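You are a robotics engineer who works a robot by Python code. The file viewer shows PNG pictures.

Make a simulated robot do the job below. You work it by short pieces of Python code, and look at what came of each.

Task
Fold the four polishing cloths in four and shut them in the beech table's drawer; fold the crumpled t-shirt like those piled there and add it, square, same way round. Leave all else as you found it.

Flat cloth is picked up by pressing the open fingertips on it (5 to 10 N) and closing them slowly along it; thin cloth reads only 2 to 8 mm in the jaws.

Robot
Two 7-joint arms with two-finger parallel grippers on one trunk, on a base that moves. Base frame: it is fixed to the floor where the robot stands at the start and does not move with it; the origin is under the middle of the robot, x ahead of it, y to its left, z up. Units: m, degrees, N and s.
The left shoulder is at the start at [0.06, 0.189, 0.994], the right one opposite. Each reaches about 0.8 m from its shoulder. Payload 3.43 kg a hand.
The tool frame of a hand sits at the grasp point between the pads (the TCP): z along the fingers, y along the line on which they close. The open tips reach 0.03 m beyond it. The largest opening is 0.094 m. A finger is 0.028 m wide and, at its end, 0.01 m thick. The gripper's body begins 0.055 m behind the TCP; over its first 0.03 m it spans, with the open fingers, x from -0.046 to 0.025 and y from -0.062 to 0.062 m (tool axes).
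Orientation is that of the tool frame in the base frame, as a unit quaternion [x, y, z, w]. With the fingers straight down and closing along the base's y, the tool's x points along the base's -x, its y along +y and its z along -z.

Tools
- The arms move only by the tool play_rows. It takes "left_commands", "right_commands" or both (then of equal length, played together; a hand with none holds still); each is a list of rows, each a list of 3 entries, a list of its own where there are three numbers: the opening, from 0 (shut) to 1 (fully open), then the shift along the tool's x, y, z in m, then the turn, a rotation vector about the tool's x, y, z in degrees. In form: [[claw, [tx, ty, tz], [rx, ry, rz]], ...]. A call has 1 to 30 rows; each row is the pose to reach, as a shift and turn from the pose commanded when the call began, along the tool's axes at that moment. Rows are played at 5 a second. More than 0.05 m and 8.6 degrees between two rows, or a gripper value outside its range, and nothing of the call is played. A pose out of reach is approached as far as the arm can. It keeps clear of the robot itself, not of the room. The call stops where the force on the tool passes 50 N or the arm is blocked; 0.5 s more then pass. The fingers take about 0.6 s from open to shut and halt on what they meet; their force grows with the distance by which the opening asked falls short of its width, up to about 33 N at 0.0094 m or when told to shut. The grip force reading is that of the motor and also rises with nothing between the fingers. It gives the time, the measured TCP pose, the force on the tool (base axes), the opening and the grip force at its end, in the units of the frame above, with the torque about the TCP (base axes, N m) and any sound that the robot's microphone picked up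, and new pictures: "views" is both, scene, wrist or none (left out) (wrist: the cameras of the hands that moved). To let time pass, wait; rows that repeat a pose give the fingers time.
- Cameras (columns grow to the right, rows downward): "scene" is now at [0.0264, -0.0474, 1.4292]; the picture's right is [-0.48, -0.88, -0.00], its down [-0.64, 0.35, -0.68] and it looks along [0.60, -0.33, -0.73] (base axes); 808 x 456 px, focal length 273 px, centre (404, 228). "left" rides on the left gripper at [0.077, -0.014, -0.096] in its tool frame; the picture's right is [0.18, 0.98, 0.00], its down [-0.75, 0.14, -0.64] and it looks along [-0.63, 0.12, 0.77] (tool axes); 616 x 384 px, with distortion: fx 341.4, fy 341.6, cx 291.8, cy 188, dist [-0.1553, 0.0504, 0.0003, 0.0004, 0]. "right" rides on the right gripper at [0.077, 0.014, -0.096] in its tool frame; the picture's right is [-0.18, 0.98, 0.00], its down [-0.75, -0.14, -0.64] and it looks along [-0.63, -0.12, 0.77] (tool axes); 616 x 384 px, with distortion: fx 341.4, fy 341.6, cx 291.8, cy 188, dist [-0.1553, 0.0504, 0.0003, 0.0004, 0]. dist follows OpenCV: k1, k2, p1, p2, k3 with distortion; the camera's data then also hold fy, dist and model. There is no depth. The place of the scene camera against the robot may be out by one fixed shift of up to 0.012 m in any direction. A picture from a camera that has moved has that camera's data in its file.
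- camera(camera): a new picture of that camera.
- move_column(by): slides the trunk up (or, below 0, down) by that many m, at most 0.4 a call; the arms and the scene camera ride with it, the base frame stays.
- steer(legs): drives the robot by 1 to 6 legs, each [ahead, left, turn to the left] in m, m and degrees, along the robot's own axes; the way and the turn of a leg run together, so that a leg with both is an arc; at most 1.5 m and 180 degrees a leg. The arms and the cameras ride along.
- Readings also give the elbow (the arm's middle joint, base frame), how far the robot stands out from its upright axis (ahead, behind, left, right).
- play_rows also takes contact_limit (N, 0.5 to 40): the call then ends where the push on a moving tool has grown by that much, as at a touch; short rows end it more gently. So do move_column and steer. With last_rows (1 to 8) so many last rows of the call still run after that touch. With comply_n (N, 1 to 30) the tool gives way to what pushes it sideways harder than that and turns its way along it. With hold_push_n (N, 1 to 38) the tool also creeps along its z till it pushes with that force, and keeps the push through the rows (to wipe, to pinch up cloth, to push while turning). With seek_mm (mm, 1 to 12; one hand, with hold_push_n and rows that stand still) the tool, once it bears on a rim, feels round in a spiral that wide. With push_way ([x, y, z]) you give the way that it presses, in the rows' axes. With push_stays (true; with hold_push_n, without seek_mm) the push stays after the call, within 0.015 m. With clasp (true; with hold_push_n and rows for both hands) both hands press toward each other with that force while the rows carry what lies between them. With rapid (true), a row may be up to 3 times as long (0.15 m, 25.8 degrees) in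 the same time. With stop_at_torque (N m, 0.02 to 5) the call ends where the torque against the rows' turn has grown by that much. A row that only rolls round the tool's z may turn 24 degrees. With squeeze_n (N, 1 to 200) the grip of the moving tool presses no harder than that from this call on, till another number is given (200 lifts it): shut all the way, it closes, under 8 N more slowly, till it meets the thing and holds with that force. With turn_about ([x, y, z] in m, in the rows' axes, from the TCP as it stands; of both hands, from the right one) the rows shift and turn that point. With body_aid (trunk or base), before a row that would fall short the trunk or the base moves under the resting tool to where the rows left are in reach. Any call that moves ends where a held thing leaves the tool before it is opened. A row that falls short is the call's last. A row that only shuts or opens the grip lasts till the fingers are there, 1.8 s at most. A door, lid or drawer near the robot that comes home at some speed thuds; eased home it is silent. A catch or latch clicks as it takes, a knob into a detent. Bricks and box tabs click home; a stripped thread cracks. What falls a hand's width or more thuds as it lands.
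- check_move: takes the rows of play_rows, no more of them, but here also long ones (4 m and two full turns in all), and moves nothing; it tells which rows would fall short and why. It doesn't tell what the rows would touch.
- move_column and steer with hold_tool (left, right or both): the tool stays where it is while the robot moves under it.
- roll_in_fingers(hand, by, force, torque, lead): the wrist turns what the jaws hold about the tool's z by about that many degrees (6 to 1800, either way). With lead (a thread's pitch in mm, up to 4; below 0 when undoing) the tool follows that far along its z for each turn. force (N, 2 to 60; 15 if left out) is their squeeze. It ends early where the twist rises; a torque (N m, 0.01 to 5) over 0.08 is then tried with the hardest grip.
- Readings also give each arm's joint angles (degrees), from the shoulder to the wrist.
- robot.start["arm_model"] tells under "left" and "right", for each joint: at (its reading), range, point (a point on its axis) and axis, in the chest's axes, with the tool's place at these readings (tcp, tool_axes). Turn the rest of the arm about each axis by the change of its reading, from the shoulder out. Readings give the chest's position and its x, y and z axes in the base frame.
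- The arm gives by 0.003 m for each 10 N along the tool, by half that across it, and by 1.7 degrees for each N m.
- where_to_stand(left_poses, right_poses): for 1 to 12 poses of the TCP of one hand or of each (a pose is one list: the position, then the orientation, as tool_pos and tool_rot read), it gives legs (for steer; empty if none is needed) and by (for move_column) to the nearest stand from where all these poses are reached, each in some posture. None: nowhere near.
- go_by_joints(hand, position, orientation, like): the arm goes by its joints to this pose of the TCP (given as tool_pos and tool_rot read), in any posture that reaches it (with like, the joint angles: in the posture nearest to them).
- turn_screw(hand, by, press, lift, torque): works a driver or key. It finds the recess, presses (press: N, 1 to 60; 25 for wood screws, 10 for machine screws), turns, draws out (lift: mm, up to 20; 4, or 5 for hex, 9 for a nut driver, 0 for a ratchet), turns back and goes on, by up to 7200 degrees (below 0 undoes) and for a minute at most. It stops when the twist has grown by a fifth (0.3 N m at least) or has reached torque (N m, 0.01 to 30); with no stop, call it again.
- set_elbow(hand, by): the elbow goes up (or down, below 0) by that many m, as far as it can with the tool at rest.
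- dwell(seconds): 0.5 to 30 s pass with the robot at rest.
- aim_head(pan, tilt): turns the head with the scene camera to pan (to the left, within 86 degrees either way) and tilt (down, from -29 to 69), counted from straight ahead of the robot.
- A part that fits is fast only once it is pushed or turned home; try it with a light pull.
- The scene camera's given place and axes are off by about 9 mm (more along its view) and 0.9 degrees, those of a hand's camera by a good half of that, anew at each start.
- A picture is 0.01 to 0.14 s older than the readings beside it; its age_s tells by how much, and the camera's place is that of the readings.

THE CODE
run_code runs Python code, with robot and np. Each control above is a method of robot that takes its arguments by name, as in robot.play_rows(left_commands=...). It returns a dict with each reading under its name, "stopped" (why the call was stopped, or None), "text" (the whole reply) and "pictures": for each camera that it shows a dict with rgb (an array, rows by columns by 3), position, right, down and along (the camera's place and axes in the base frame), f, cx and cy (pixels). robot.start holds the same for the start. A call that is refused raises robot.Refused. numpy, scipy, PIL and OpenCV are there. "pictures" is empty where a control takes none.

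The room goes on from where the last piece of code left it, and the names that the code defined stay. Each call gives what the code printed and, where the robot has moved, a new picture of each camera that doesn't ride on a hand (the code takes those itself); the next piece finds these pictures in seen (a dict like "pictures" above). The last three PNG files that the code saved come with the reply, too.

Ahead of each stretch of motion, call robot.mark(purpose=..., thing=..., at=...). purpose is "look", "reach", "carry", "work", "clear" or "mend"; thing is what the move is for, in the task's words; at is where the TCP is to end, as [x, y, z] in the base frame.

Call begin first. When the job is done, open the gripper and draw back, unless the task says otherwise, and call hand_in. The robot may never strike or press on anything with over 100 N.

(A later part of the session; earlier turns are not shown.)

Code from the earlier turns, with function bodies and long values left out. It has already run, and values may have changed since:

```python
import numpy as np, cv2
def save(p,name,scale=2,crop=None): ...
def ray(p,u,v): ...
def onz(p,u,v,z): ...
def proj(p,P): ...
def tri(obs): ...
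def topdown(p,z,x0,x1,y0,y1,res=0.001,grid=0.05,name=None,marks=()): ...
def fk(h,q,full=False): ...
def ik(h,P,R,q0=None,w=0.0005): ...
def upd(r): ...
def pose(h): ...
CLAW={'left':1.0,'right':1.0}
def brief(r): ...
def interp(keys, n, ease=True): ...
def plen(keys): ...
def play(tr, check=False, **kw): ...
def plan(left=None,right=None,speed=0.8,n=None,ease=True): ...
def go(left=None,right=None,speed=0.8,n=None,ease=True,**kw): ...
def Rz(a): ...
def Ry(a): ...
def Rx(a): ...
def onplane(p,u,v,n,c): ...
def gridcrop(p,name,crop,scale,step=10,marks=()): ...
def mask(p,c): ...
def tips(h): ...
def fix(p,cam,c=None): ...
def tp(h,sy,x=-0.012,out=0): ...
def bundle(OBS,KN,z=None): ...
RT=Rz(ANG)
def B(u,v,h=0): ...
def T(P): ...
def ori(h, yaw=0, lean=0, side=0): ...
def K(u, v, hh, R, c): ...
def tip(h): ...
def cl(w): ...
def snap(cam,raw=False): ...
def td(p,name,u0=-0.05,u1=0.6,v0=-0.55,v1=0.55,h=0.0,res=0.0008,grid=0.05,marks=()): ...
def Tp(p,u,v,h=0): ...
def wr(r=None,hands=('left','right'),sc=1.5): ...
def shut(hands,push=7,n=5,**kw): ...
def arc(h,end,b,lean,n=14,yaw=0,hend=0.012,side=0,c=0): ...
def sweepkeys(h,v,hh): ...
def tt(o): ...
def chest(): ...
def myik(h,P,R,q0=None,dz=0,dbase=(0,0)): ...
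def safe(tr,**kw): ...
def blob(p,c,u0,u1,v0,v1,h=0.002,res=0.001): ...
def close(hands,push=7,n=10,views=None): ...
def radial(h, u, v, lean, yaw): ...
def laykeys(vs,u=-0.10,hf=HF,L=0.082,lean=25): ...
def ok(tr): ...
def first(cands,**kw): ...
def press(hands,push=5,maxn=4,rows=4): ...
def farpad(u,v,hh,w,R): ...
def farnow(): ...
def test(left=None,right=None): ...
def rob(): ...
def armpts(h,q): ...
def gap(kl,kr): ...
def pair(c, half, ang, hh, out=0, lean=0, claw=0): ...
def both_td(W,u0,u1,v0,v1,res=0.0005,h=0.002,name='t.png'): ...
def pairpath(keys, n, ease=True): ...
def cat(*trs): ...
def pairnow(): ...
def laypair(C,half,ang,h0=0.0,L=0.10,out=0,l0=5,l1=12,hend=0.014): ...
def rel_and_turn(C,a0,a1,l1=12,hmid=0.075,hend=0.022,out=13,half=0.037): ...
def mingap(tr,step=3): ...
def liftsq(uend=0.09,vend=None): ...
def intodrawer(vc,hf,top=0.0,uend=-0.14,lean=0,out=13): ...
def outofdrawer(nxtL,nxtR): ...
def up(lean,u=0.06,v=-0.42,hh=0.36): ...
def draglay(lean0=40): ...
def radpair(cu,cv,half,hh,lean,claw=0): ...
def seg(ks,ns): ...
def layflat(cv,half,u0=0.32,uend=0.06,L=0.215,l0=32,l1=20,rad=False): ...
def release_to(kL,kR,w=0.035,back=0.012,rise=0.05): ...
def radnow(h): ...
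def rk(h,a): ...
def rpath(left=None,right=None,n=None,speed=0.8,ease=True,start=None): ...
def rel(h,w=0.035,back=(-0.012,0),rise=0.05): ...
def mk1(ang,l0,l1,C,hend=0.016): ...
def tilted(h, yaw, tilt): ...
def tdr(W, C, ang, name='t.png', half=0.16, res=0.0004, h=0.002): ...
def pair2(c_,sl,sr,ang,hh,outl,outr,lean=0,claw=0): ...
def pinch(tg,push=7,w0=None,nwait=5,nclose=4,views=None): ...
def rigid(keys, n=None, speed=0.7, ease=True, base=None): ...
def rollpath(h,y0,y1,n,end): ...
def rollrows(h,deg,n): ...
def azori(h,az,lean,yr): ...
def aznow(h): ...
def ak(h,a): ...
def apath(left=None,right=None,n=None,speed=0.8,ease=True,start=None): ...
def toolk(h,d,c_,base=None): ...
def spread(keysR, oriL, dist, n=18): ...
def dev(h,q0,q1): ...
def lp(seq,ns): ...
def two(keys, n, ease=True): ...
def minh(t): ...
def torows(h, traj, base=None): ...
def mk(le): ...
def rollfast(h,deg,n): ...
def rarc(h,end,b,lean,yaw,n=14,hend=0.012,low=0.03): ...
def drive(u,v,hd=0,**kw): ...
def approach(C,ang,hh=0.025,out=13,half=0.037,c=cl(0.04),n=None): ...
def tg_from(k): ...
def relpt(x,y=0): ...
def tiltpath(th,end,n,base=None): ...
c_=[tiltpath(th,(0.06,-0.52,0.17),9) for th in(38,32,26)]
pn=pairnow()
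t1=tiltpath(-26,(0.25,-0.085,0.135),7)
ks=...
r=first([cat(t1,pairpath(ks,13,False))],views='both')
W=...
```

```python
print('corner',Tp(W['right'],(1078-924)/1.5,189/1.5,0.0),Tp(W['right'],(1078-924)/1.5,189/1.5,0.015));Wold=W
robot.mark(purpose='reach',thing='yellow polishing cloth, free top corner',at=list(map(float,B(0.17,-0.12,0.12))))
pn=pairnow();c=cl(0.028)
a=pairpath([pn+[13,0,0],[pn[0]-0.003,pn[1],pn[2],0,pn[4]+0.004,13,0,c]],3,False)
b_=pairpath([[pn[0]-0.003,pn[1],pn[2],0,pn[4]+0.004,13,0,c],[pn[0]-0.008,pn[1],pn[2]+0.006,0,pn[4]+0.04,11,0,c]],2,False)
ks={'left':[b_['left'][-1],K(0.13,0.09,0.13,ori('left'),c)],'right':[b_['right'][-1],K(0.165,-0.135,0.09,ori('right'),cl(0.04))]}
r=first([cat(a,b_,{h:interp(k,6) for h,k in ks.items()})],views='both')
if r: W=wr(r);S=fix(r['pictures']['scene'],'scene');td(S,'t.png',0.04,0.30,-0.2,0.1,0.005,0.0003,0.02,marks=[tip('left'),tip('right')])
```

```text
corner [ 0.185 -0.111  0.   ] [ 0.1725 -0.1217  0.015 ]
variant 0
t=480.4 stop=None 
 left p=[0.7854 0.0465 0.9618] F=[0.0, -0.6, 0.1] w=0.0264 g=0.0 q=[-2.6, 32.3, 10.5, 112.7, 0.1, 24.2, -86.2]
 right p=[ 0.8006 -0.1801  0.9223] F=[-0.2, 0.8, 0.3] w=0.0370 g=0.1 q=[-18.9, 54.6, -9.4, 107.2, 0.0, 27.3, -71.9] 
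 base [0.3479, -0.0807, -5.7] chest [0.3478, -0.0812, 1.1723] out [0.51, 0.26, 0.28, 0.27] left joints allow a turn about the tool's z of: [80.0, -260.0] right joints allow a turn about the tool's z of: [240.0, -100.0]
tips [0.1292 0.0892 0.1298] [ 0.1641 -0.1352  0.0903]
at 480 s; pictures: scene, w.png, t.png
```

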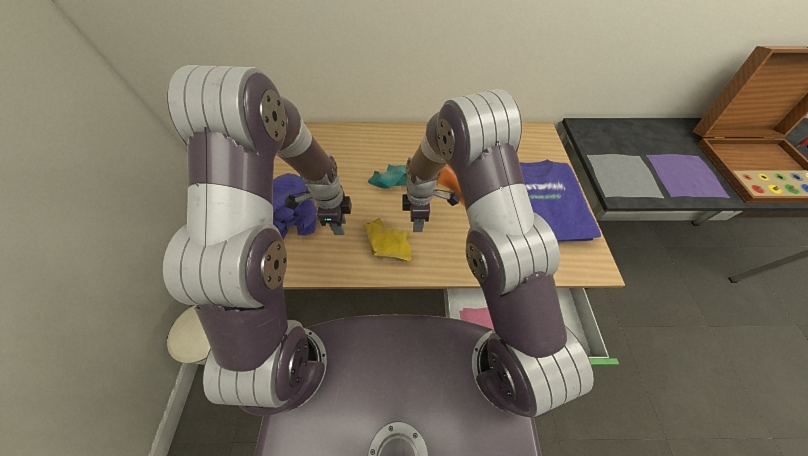

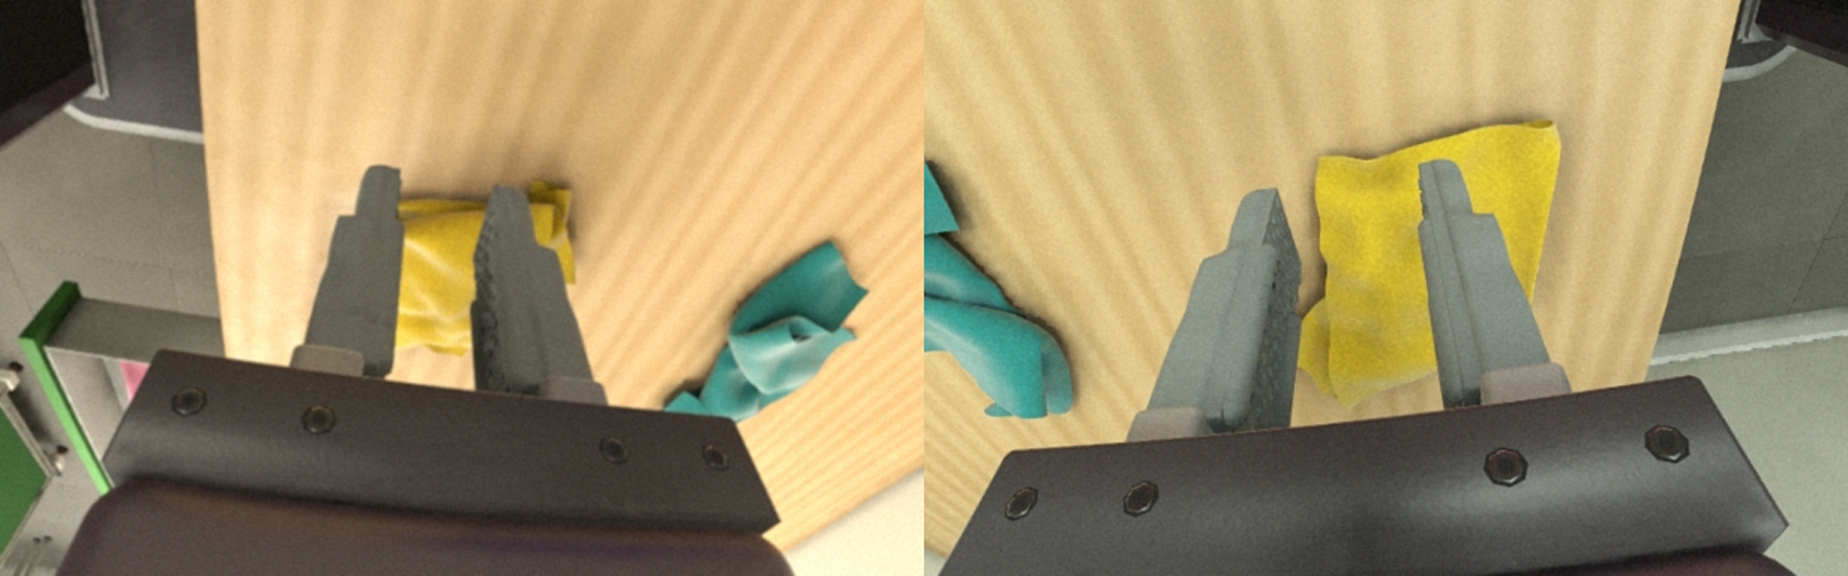

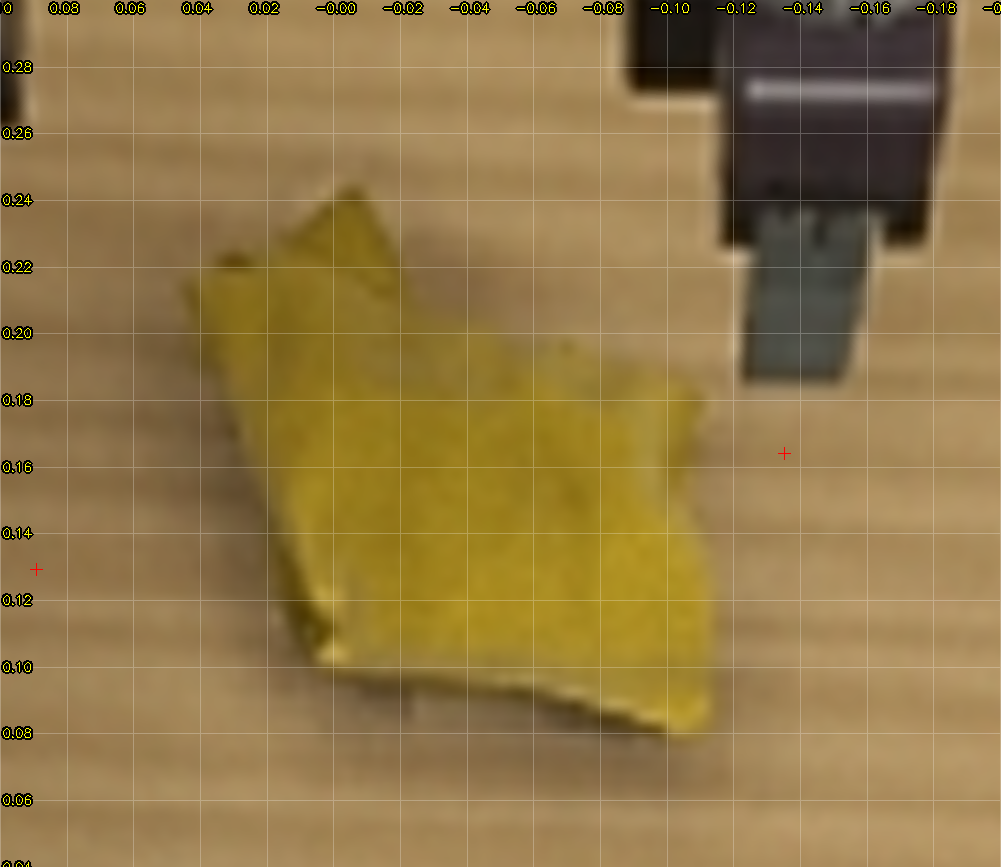

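```python
px=proj(S,B(0.181,-0.112,0.005));X,e=tri([(W['right'],262.7,104.7),(S,*px)]);print(T(X),e)
print('far edge',Tp(W['right'],(1322-924)/1.5,250/1.5,0.01),'side edge',Tp(W['right'],(1370-924)/1.5,160/1.5,0.012))
R_=ori('right',0);Xc=T(X)
r=first([plan(right=[K(Xc[0]-0.011,Xc[1]+0.010,0.055,R_,cl(0.04)),K(Xc[0]-0.011,Xc[1]+0.012,0.032,R_,cl(0.04))],speed=0.6)],views='wrist')
W=wr(r,('right',),2.2);td(W['right'],'t.png',0.09,0.23,-0.16,-0.02,0.012,0.0002,0.01,marks=[tip('right')])
```

```text
[ 0.1858 -0.1118 -0.0018] [array([ 0.7, -0.9]), array([-0.1, -0.2])]
far edge [ 0.1943 -0.0672  0.01  ] side edge [ 0.1621 -0.112   0.012 ]
variant 0
t=482.2 stop=None 
 left p=[0.7854 0.0465 0.9618] F=[-0.1, -0.7, 0.3] w=0.0264 g=0.1 q=[-2.6, 32.3, 10.5, 112.7, 0.1, 24.2, -86.3]
 right p=[ 0.8156 -0.1463  0.8637] F=[-0.3, 0.8, 0.6] w=0.0370 g=0.0 q=[-22.7, 65.0, -8.2, 97.0, 0.0, 26.0, -68.2] 
 base [0.3479, -0.0807, -5.7] chest [0.3479, -0.0811, 1.1723] out [0.53, 0.26, 0.28, 0.27] right joints allow a turn about the tool's z of: [240.0, -100.0]
tips [0.1292 0.0892 0.1298] [ 0.176  -0.1002  0.0317]
at 482 s; pictures: scene, w.png, t.png
```

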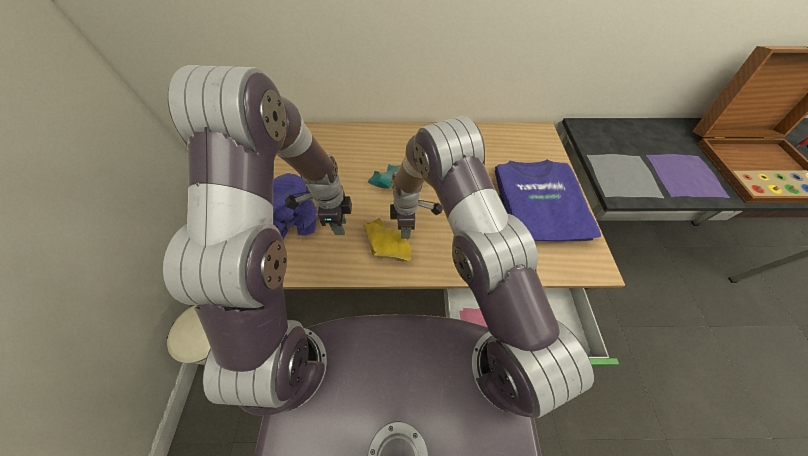

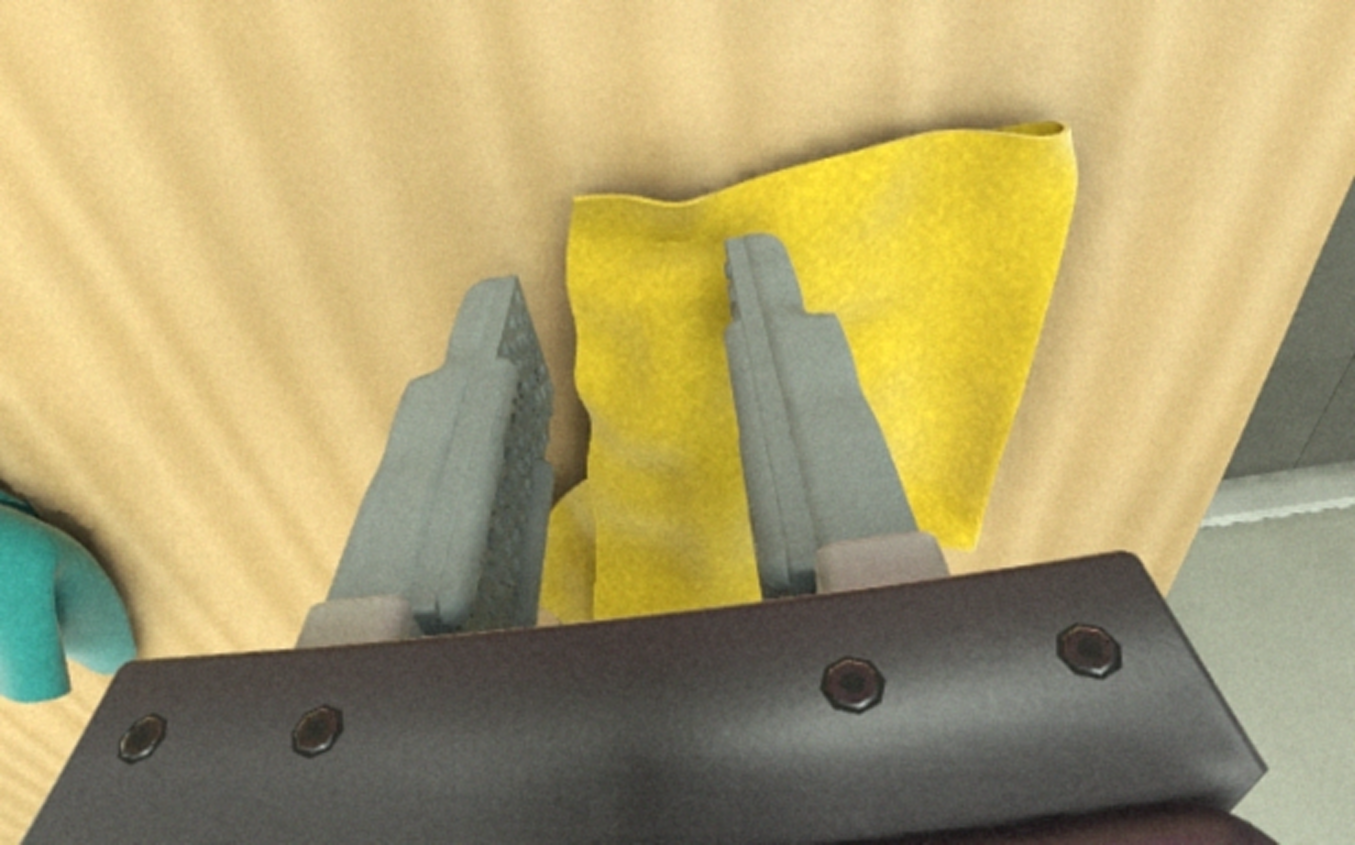

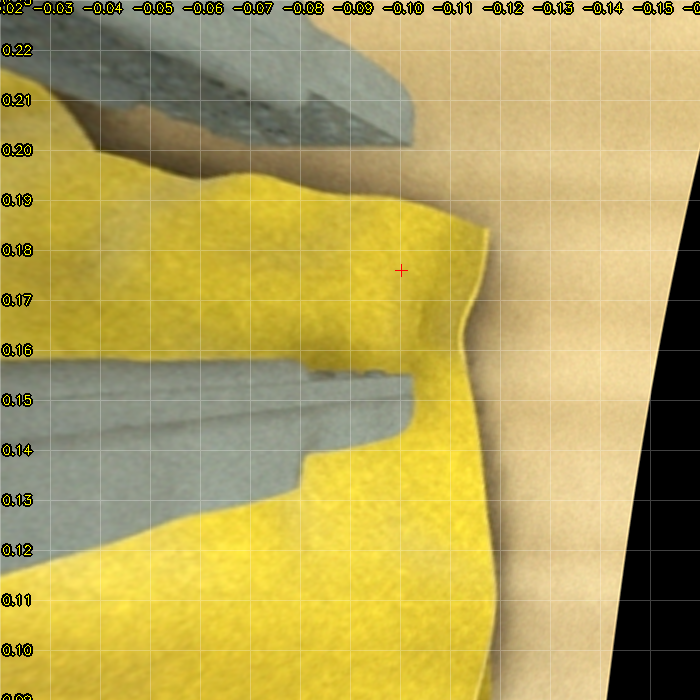

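```python
def close(hands,push=7,n=3,views=None):
    cmd={}
    for h in hands:
        cs=list(np.linspace(CLAW[h],cl(0.014),n+1)[1:])
        rows=[[float(c),[0.0006*((n-1-i)%2),0,0],[0,0,0]] for i,c in enumerate(cs)]
        cmd[h+'_commands']=rows+[[0.0,[0,0,0],[0,0,0]]]*2
    kw={'views':views} if views else {}
    if push: kw['hold_push_n']=push
    r=upd(robot.play_rows(**cmd,**kw))
    for h in hands: CLAW[h]=0
    brief(r);return r
r=pinch({'right':(0.180,-0.099,0.003,R_)},push=6,nwait=1,nclose=3,views='wrist')
if r: W=wr(r,('right',),2.2)
```

```text
pressed {'right': (array([ 0.1798, -0.0986,  0.0015]), [0.5, 0.1, 5.3])}
t=489.9 stop=None 
 left p=[0.7852 0.0467 0.9618] F=[-0.1, -0.7, 0.4] w=0.0264 g=0.1 q=[-2.6, 32.3, 10.5, 112.6, 0.1, 24.3, -86.3]
 right p=[ 0.8201 -0.1454  0.8336] F=[-1.4, 0.9, 6.0] w=0.0026 g=32.8 q=[-22.5, 69.9, -7.3, 92.4, 0.3, 25.0, -68.8] 
 base [0.3479, -0.0807, -5.7] chest [0.3472, -0.081, 1.1723] out [0.53, 0.26, 0.28, 0.27] right joints allow a turn about the tool's z of: [240.0, -100.0]
at 490 s; pictures: scene, w.png
```

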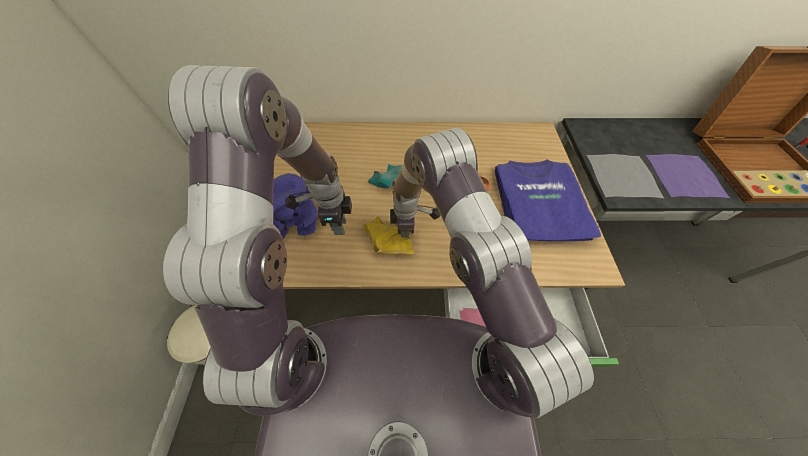

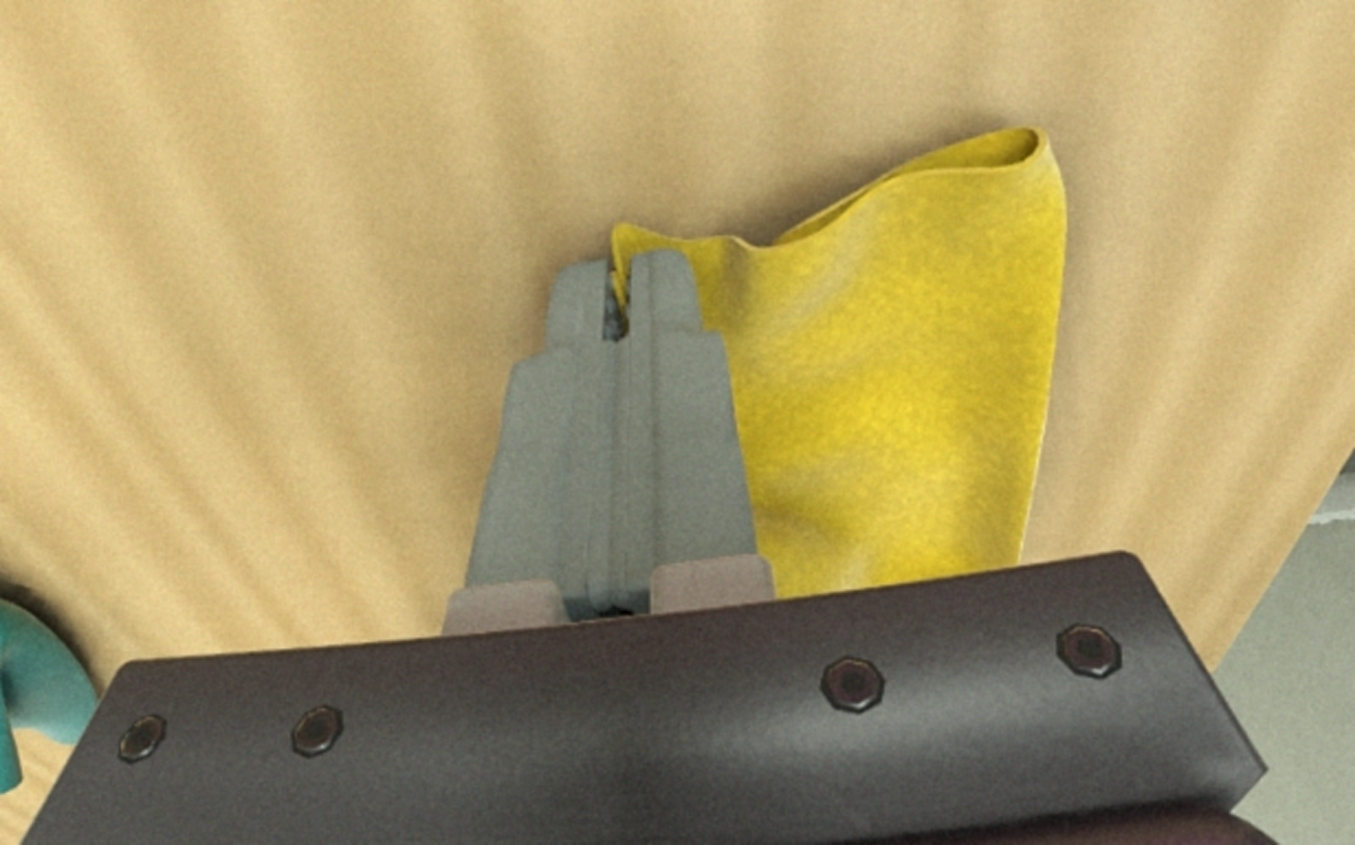

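```python
robot.mark(purpose='mend',thing='yellow polishing cloth: open it out again',at=list(map(float,B(0.15,-0.13,0.14))))
r=first([plan(right=[K(0.176,-0.10,0.04,R_,0),K(0.16,-0.125,0.115,R_,0)],left=[K(0.19,0.07,0.13,ori('left'),cl(0.06))],n=6)],views='both')
if r: W=wr(r);S=fix(r['pictures']['scene'],'scene');save(S,'s.png',8,(335,170,445,280))
```

```text
variant 0
t=491.7 stop=None 
 left p=[0.8447 0.0213 0.9619] F=[0.0, -0.8, 0.4] w=0.0594 g=0.0 q=[-4.9, 41.5, 6.3, 98.1, -0.2, 34.5, -84.2]
 right p=[ 0.7969 -0.1698  0.9455] F=[0.1, 0.8, 0.3] w=0.0026 g=32.8 q=[-20.4, 50.2, -7.6, 106.9, -0.2, 30.4, -70.4] 
 base [0.3479, -0.0807, -5.7] chest [0.3481, -0.0815, 1.1722] out [0.53, 0.26, 0.27, 0.27] left joints allow a turn about the tool's z of: [80.0, -250.0] right joints allow a turn about the tool's z of: [240.0, -100.0]
tips [0.1901 0.0693 0.1299] [ 0.1594 -0.1253  0.1135]
at 492 s; pictures: scene, w.png, s.png
```

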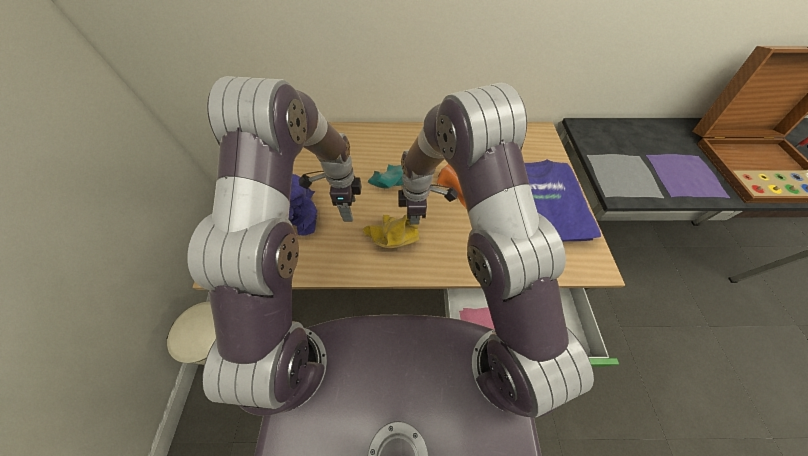

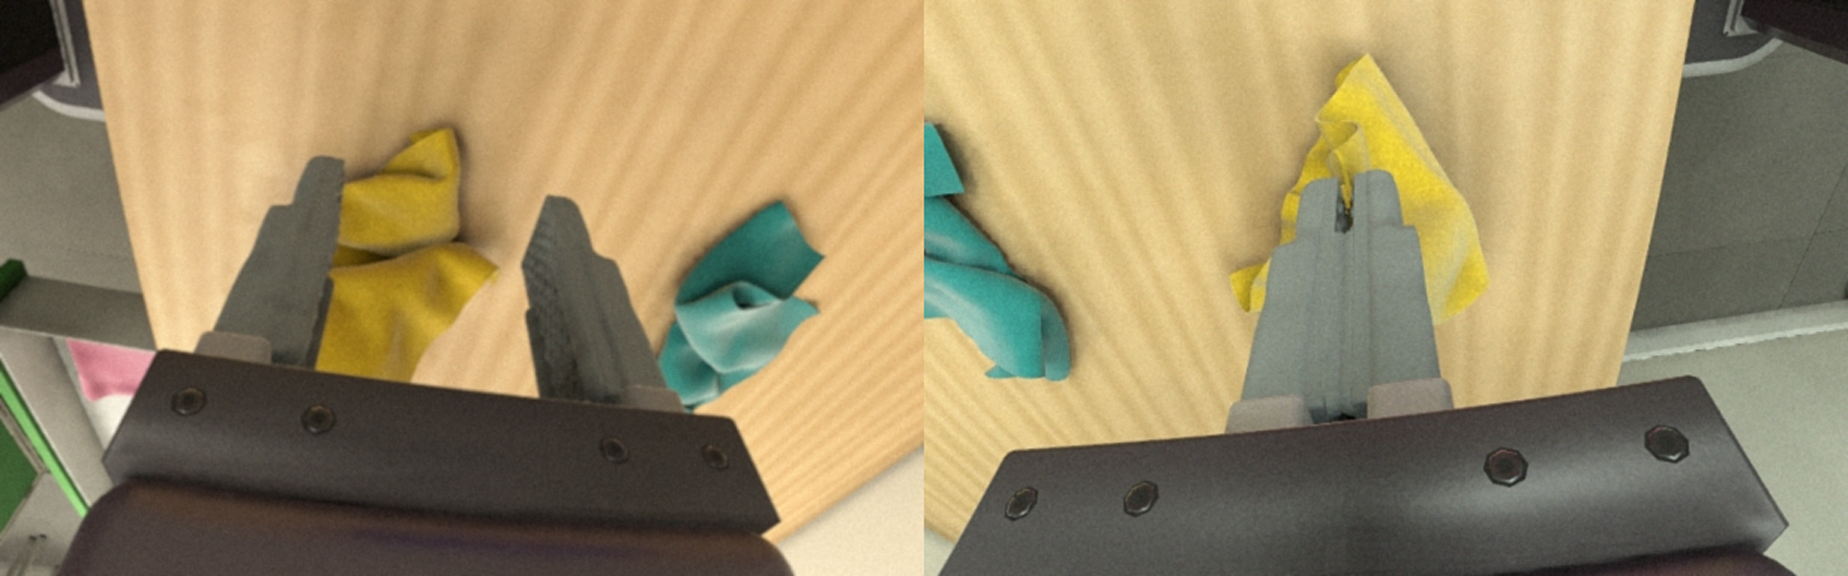

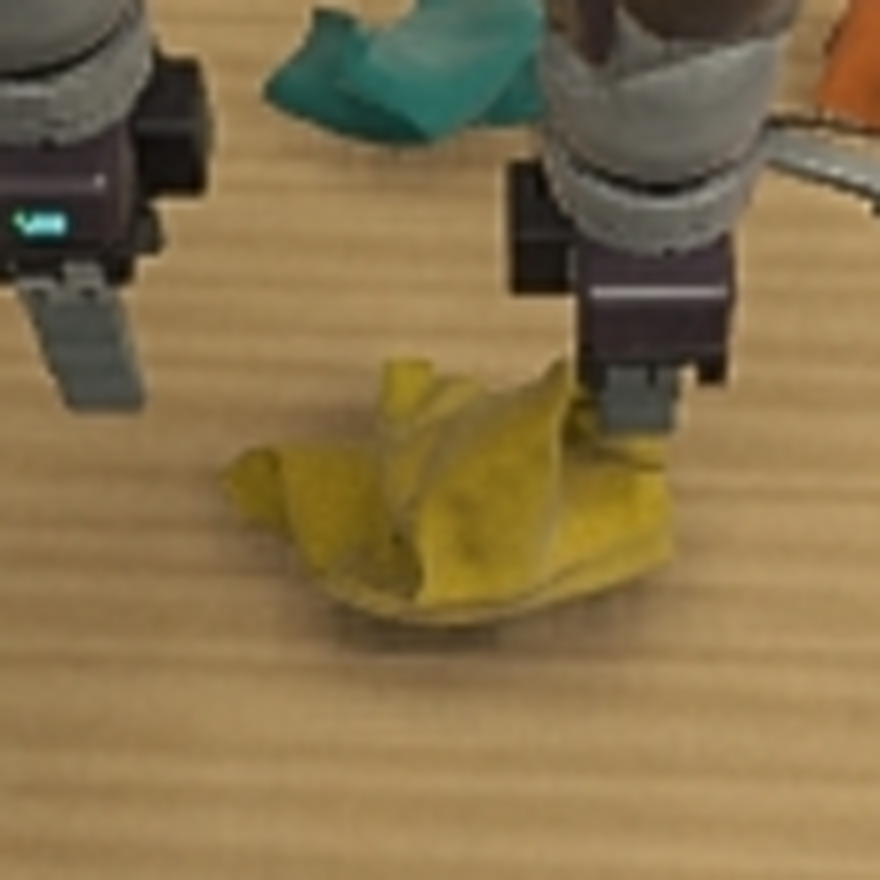

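```python
def hangpath(yw,ru=0.29,rv=-0.125,rh=0.39,le=42,n=20):
    return rpath(left=[[0.17,0.08,0.16,22,25,cl(0.05)],[0.15,0.04,0.185,48,55,cl(0.05)],[0.15,-0.02,0.195,68,74,cl(0.05)]],
             right=[[0.2,-0.125,0.25,20,yw*0.5,0],[ru,rv,rh,le,yw,0]],n=n)
c_=[hangpath(y) for y in(60,50)];print([mingap(t) for t in c_])
r=first(c_)
if r:
    r=upd(robot.dwell(seconds=1.5))
    W=wr(None);S=snap('scene');gridcrop(S,'s.png',(350,80,440,215),7,10)
```

```text
[np.float64(0.104), np.float64(0.104)]
variant 0
t=497.1 stop=None 
 left p=[ 0.7709 -0.0523  1.0087] F=[-0.1, -0.7, 0.6] w=0.0482 g=0.2 q=[-17.6, 19.2, 46.3, 127.0, -0.8, -80.8, 2.9]
 right p=[ 0.9072 -0.1841  1.2142] F=[0.0, 0.9, 0.3] w=0.0026 g=33.4 q=[-15.9, 26.2, -14.8, 106.5, 0.0, 20.2, -134.9] 
 base [0.3479, -0.0807, -5.7] chest [0.3474, -0.0817, 1.1723] out [0.6, 0.26, 0.27, 0.27] left joints allow a turn about the tool's z of: [170.0, -160.0] right joints allow a turn about the tool's z of: [310.0, -40.0]
tips [ 0.1495 -0.0197  0.1956] [ 0.2898 -0.1247  0.3899]
at 501 s; pictures: scene, w.png, s.png
```

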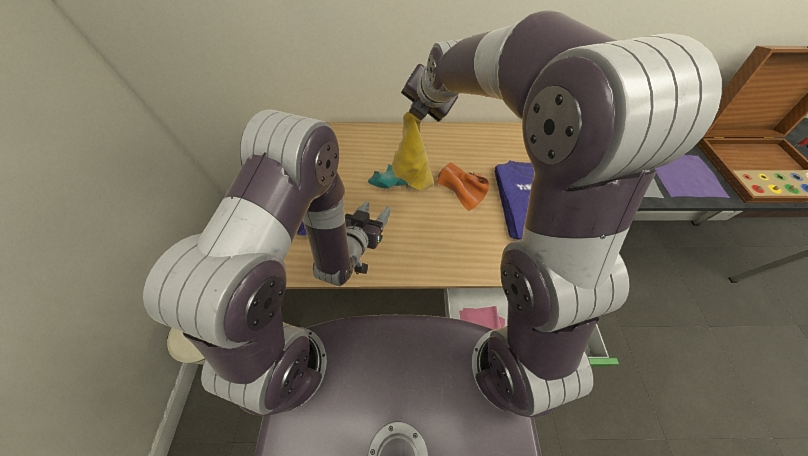

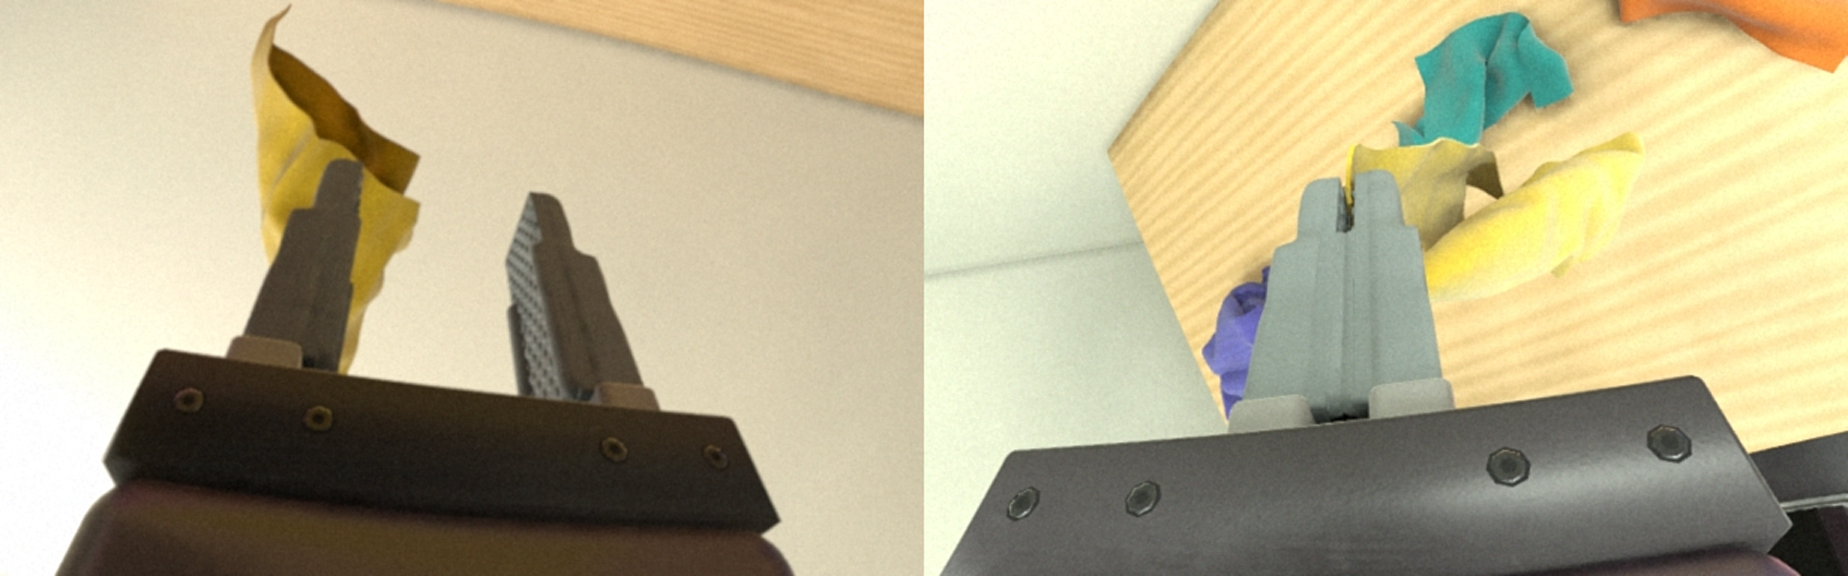

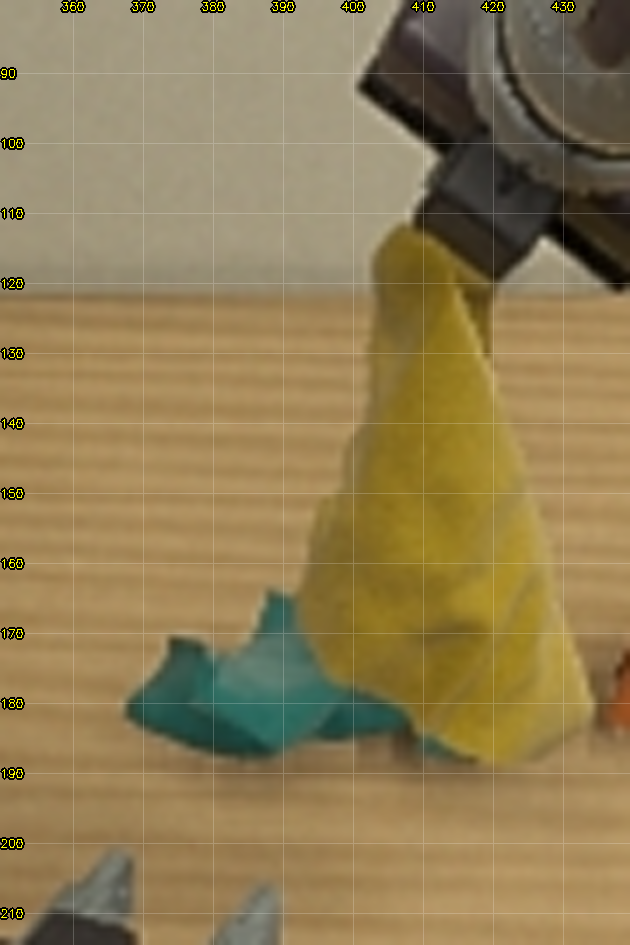

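```python
W=wr(None);S=snap('scene');gridcrop(W['left'],'a.png',(150,0,320,250),4,20);gridcrop(S,'s.png',(380,105,440,195),10,10)
L_=W['left']
for nm,obs in (('near',[(L_,279,135),(S,395,151)]),('far',[(L_,279.5,104.5),(W['right'],384,130)]),('bulge',[(L_,268,131),(S,392,165)])):
    X,e=tri(obs);print(nm,T(X),e,'d',round(np.linalg.norm(T(X)-tip('right')),3),'scene',proj(S,X),'right',proj(W['right'],X))
for d in (0.2,0.25,0.3,0.35):
    o,dd=ray(L_,279,135);X=o+dd*d;print(d,T(X),proj(S,X),proj(W['right'],X))
```

```text
near [ 0.3299 -0.0687  0.2265] [array([-0.2, -0.1]), array([-0.1, -0. ])] d 0.177 scene [394.9229 150.9737] right [324.13   119.9363]
far [ 0.3022 -0.0845  0.1902] [array([-17. , -10.1]), array([-17.6,   5.1])] d 0.204 scene [400.4734 166.6872] right [366.4357 135.0806]
bulge [ 0.2806 -0.0632  0.2181] [array([3.3, 1.7]), array([1. , 0.4])] d 0.183 scene [393.0156 165.3685] right [347.9643 168.1204]
0.2 [ 0.1962 -0.0352  0.2043] [382.803  191.6328] [370.0246 252.9328]
0.25 [ 0.2441 -0.0471  0.2123] [387.3036 176.4464] [354.7236 207.8688]
0.3 [ 0.292  -0.0591  0.2202] [391.5962 161.9622] [338.0286 159.7752]
0.35 [ 0.3399 -0.071   0.2282] [395.6948 148.1323] [320.1348 109.4067]
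at 501 s; pictures: w.png, a.png, s.png
```

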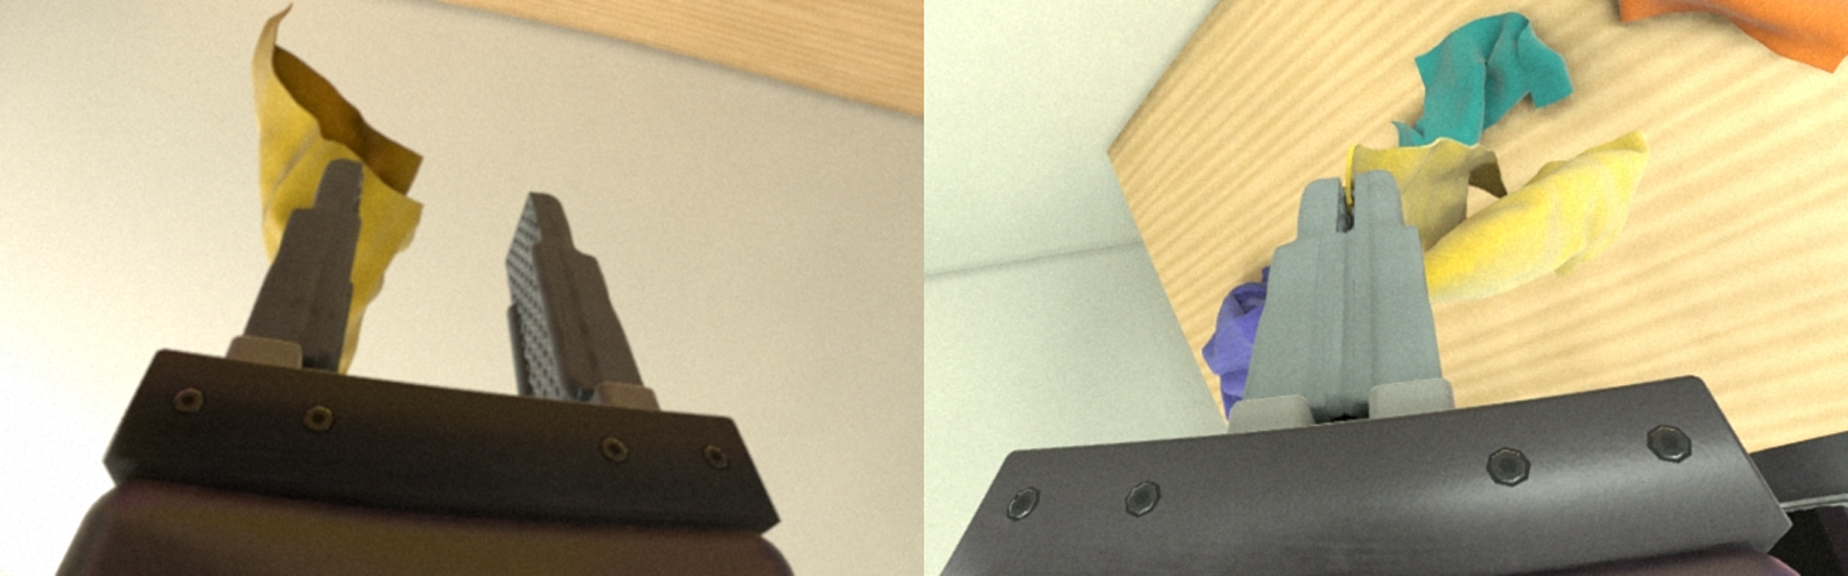

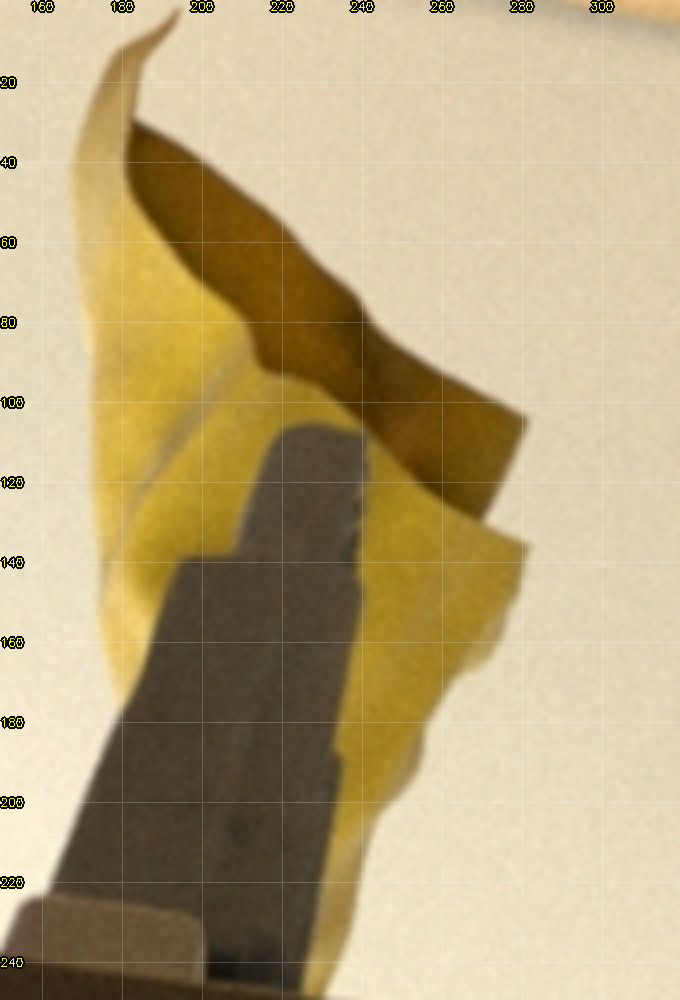

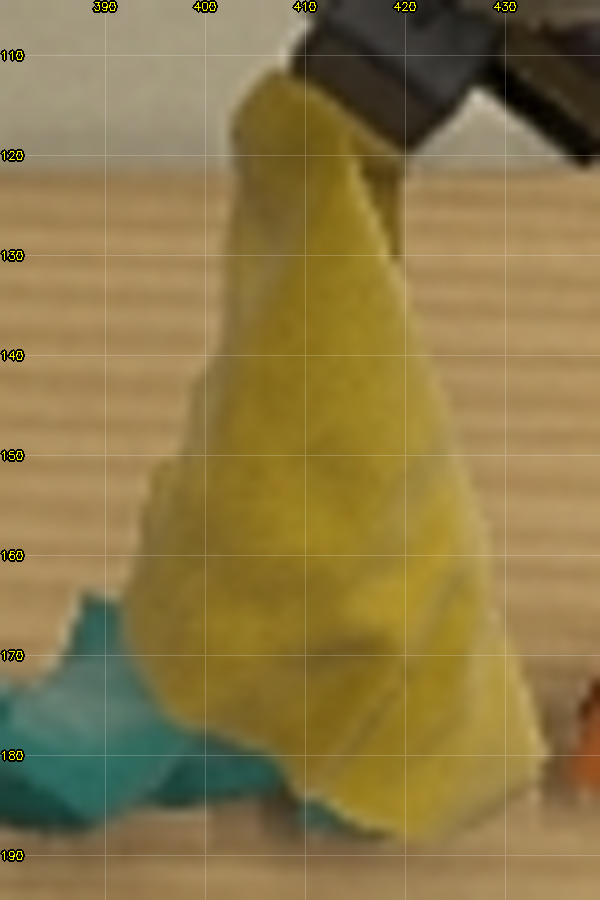

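```python
robot.mark(purpose='reach',thing='yellow polishing cloth, second corner',at=list(map(float,B(0.15,0.04,0.25))))
print(np.round(aznow('left'),2),np.round(aznow('right'),2))
c_=[apath(left=[[0.14,0.02,0.215,-40,70,90,cl(0.04)],[0.15,0.045,0.24,-80,72,90,cl(0.035)]],right=[[0.18,-0.075,0.39,az,45,yr,0]],n=16) for az,yr in((72,-25),(68,-30),(62,-30))]
print([mingap(t) for t in c_])
r=first(c_)
if r:
    r=upd(robot.dwell(seconds=1.5))
    W=wr(None);S=snap('scene');gridcrop(S,'s.png',(335,110,445,230),8,10)
```

```text
[  0.15  -0.02   0.2  -19.3   68.3   93.12   0.52] [ 0.29 -0.12  0.39 15.15 41.81 44.72  0.  ]
[np.float64(0.169), np.float64(0.169), np.float64(0.169)]
variant 0
t=504.9 stop=None 
 left p=[0.7995 0.029  1.051 ] F=[-0.2, -0.7, 0.4] w=0.0353 g=0.1 q=[24.8, 35.2, 23.4, 100.0, -109.5, -77.8, 21.4]
 right p=[ 0.8137 -0.141   1.2122] F=[-0.2, 0.8, 0.3] w=0.0026 g=33.1 q=[-6.0, 22.2, -12.6, 112.0, 55.1, 52.7, -165.1] 
 base [0.3479, -0.0807, -5.7] chest [0.3475, -0.0812, 1.1722] out [0.53, 0.26, 0.4, 0.27] left joints allow a turn about the tool's z of: [200.0, -150.0] right joints allow a turn about the tool's z of: [330.0, 0.0]
tips [0.1496 0.045  0.2396] [ 0.1801 -0.0749  0.389 ]
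at 507 s; pictures: scene, w.png, s.png
```

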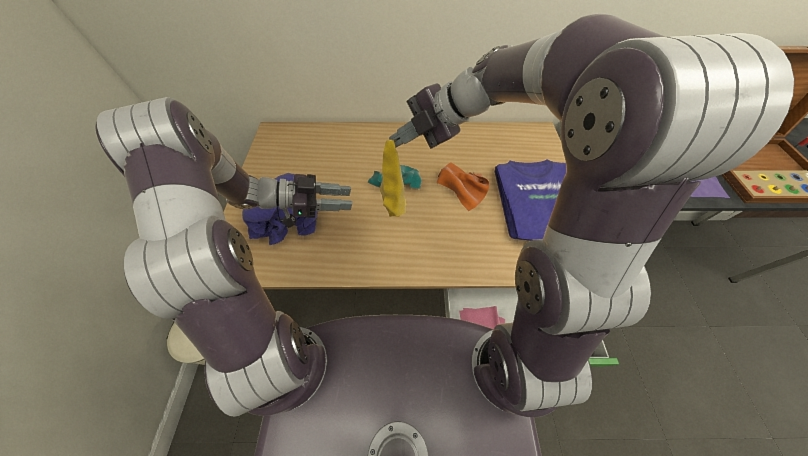

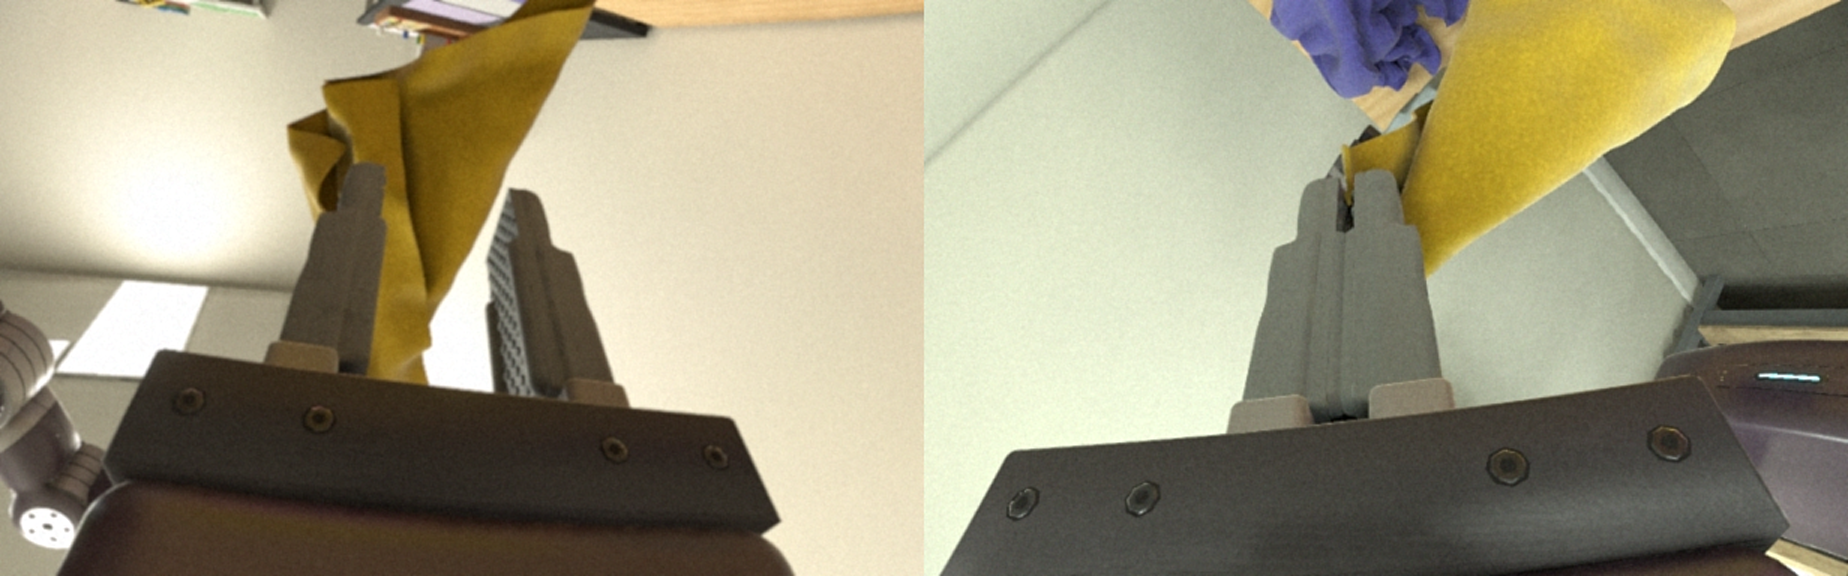

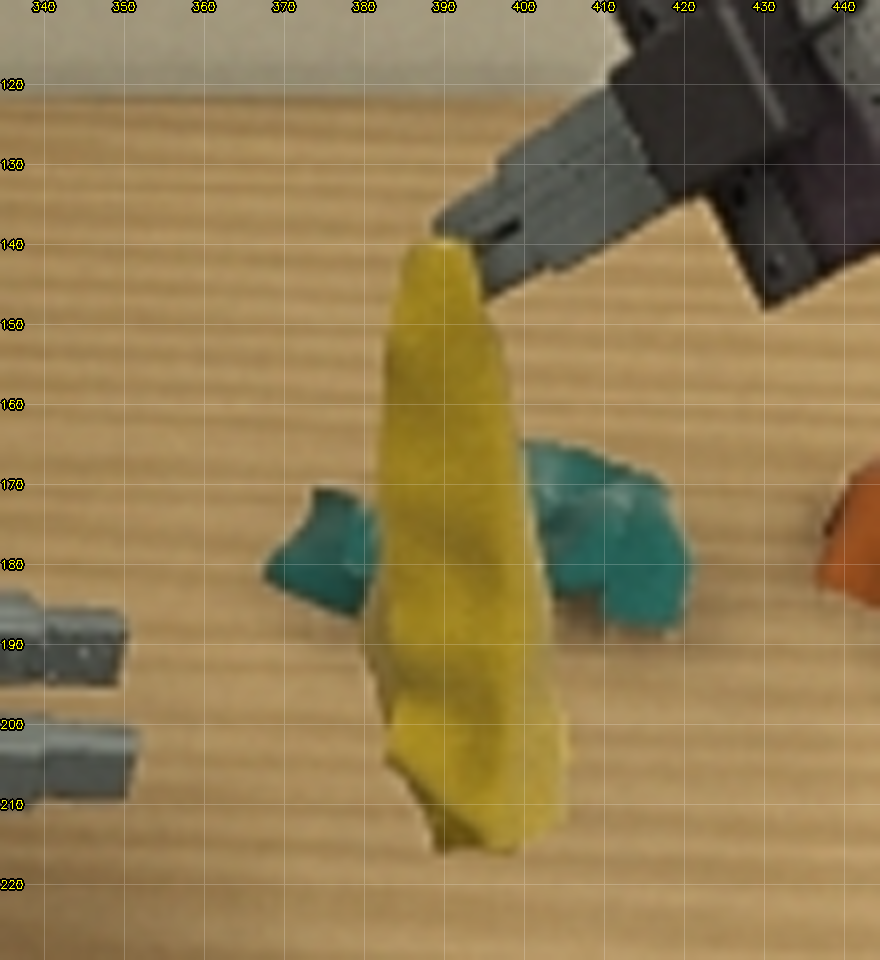

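```python
W=wr(None);S=snap('scene');gridcrop(W['left'],'a.png',(170,0,400,260),4.2,20)
im=W['left']['rgb'][20:170,175:305].astype(float);im=np.clip((im/255)**0.6*255*1.15,0,255).astype(np.uint8);save(im,'b.png',7)
```

```text
at 507 s; pictures: w.png, a.png, b.png
```

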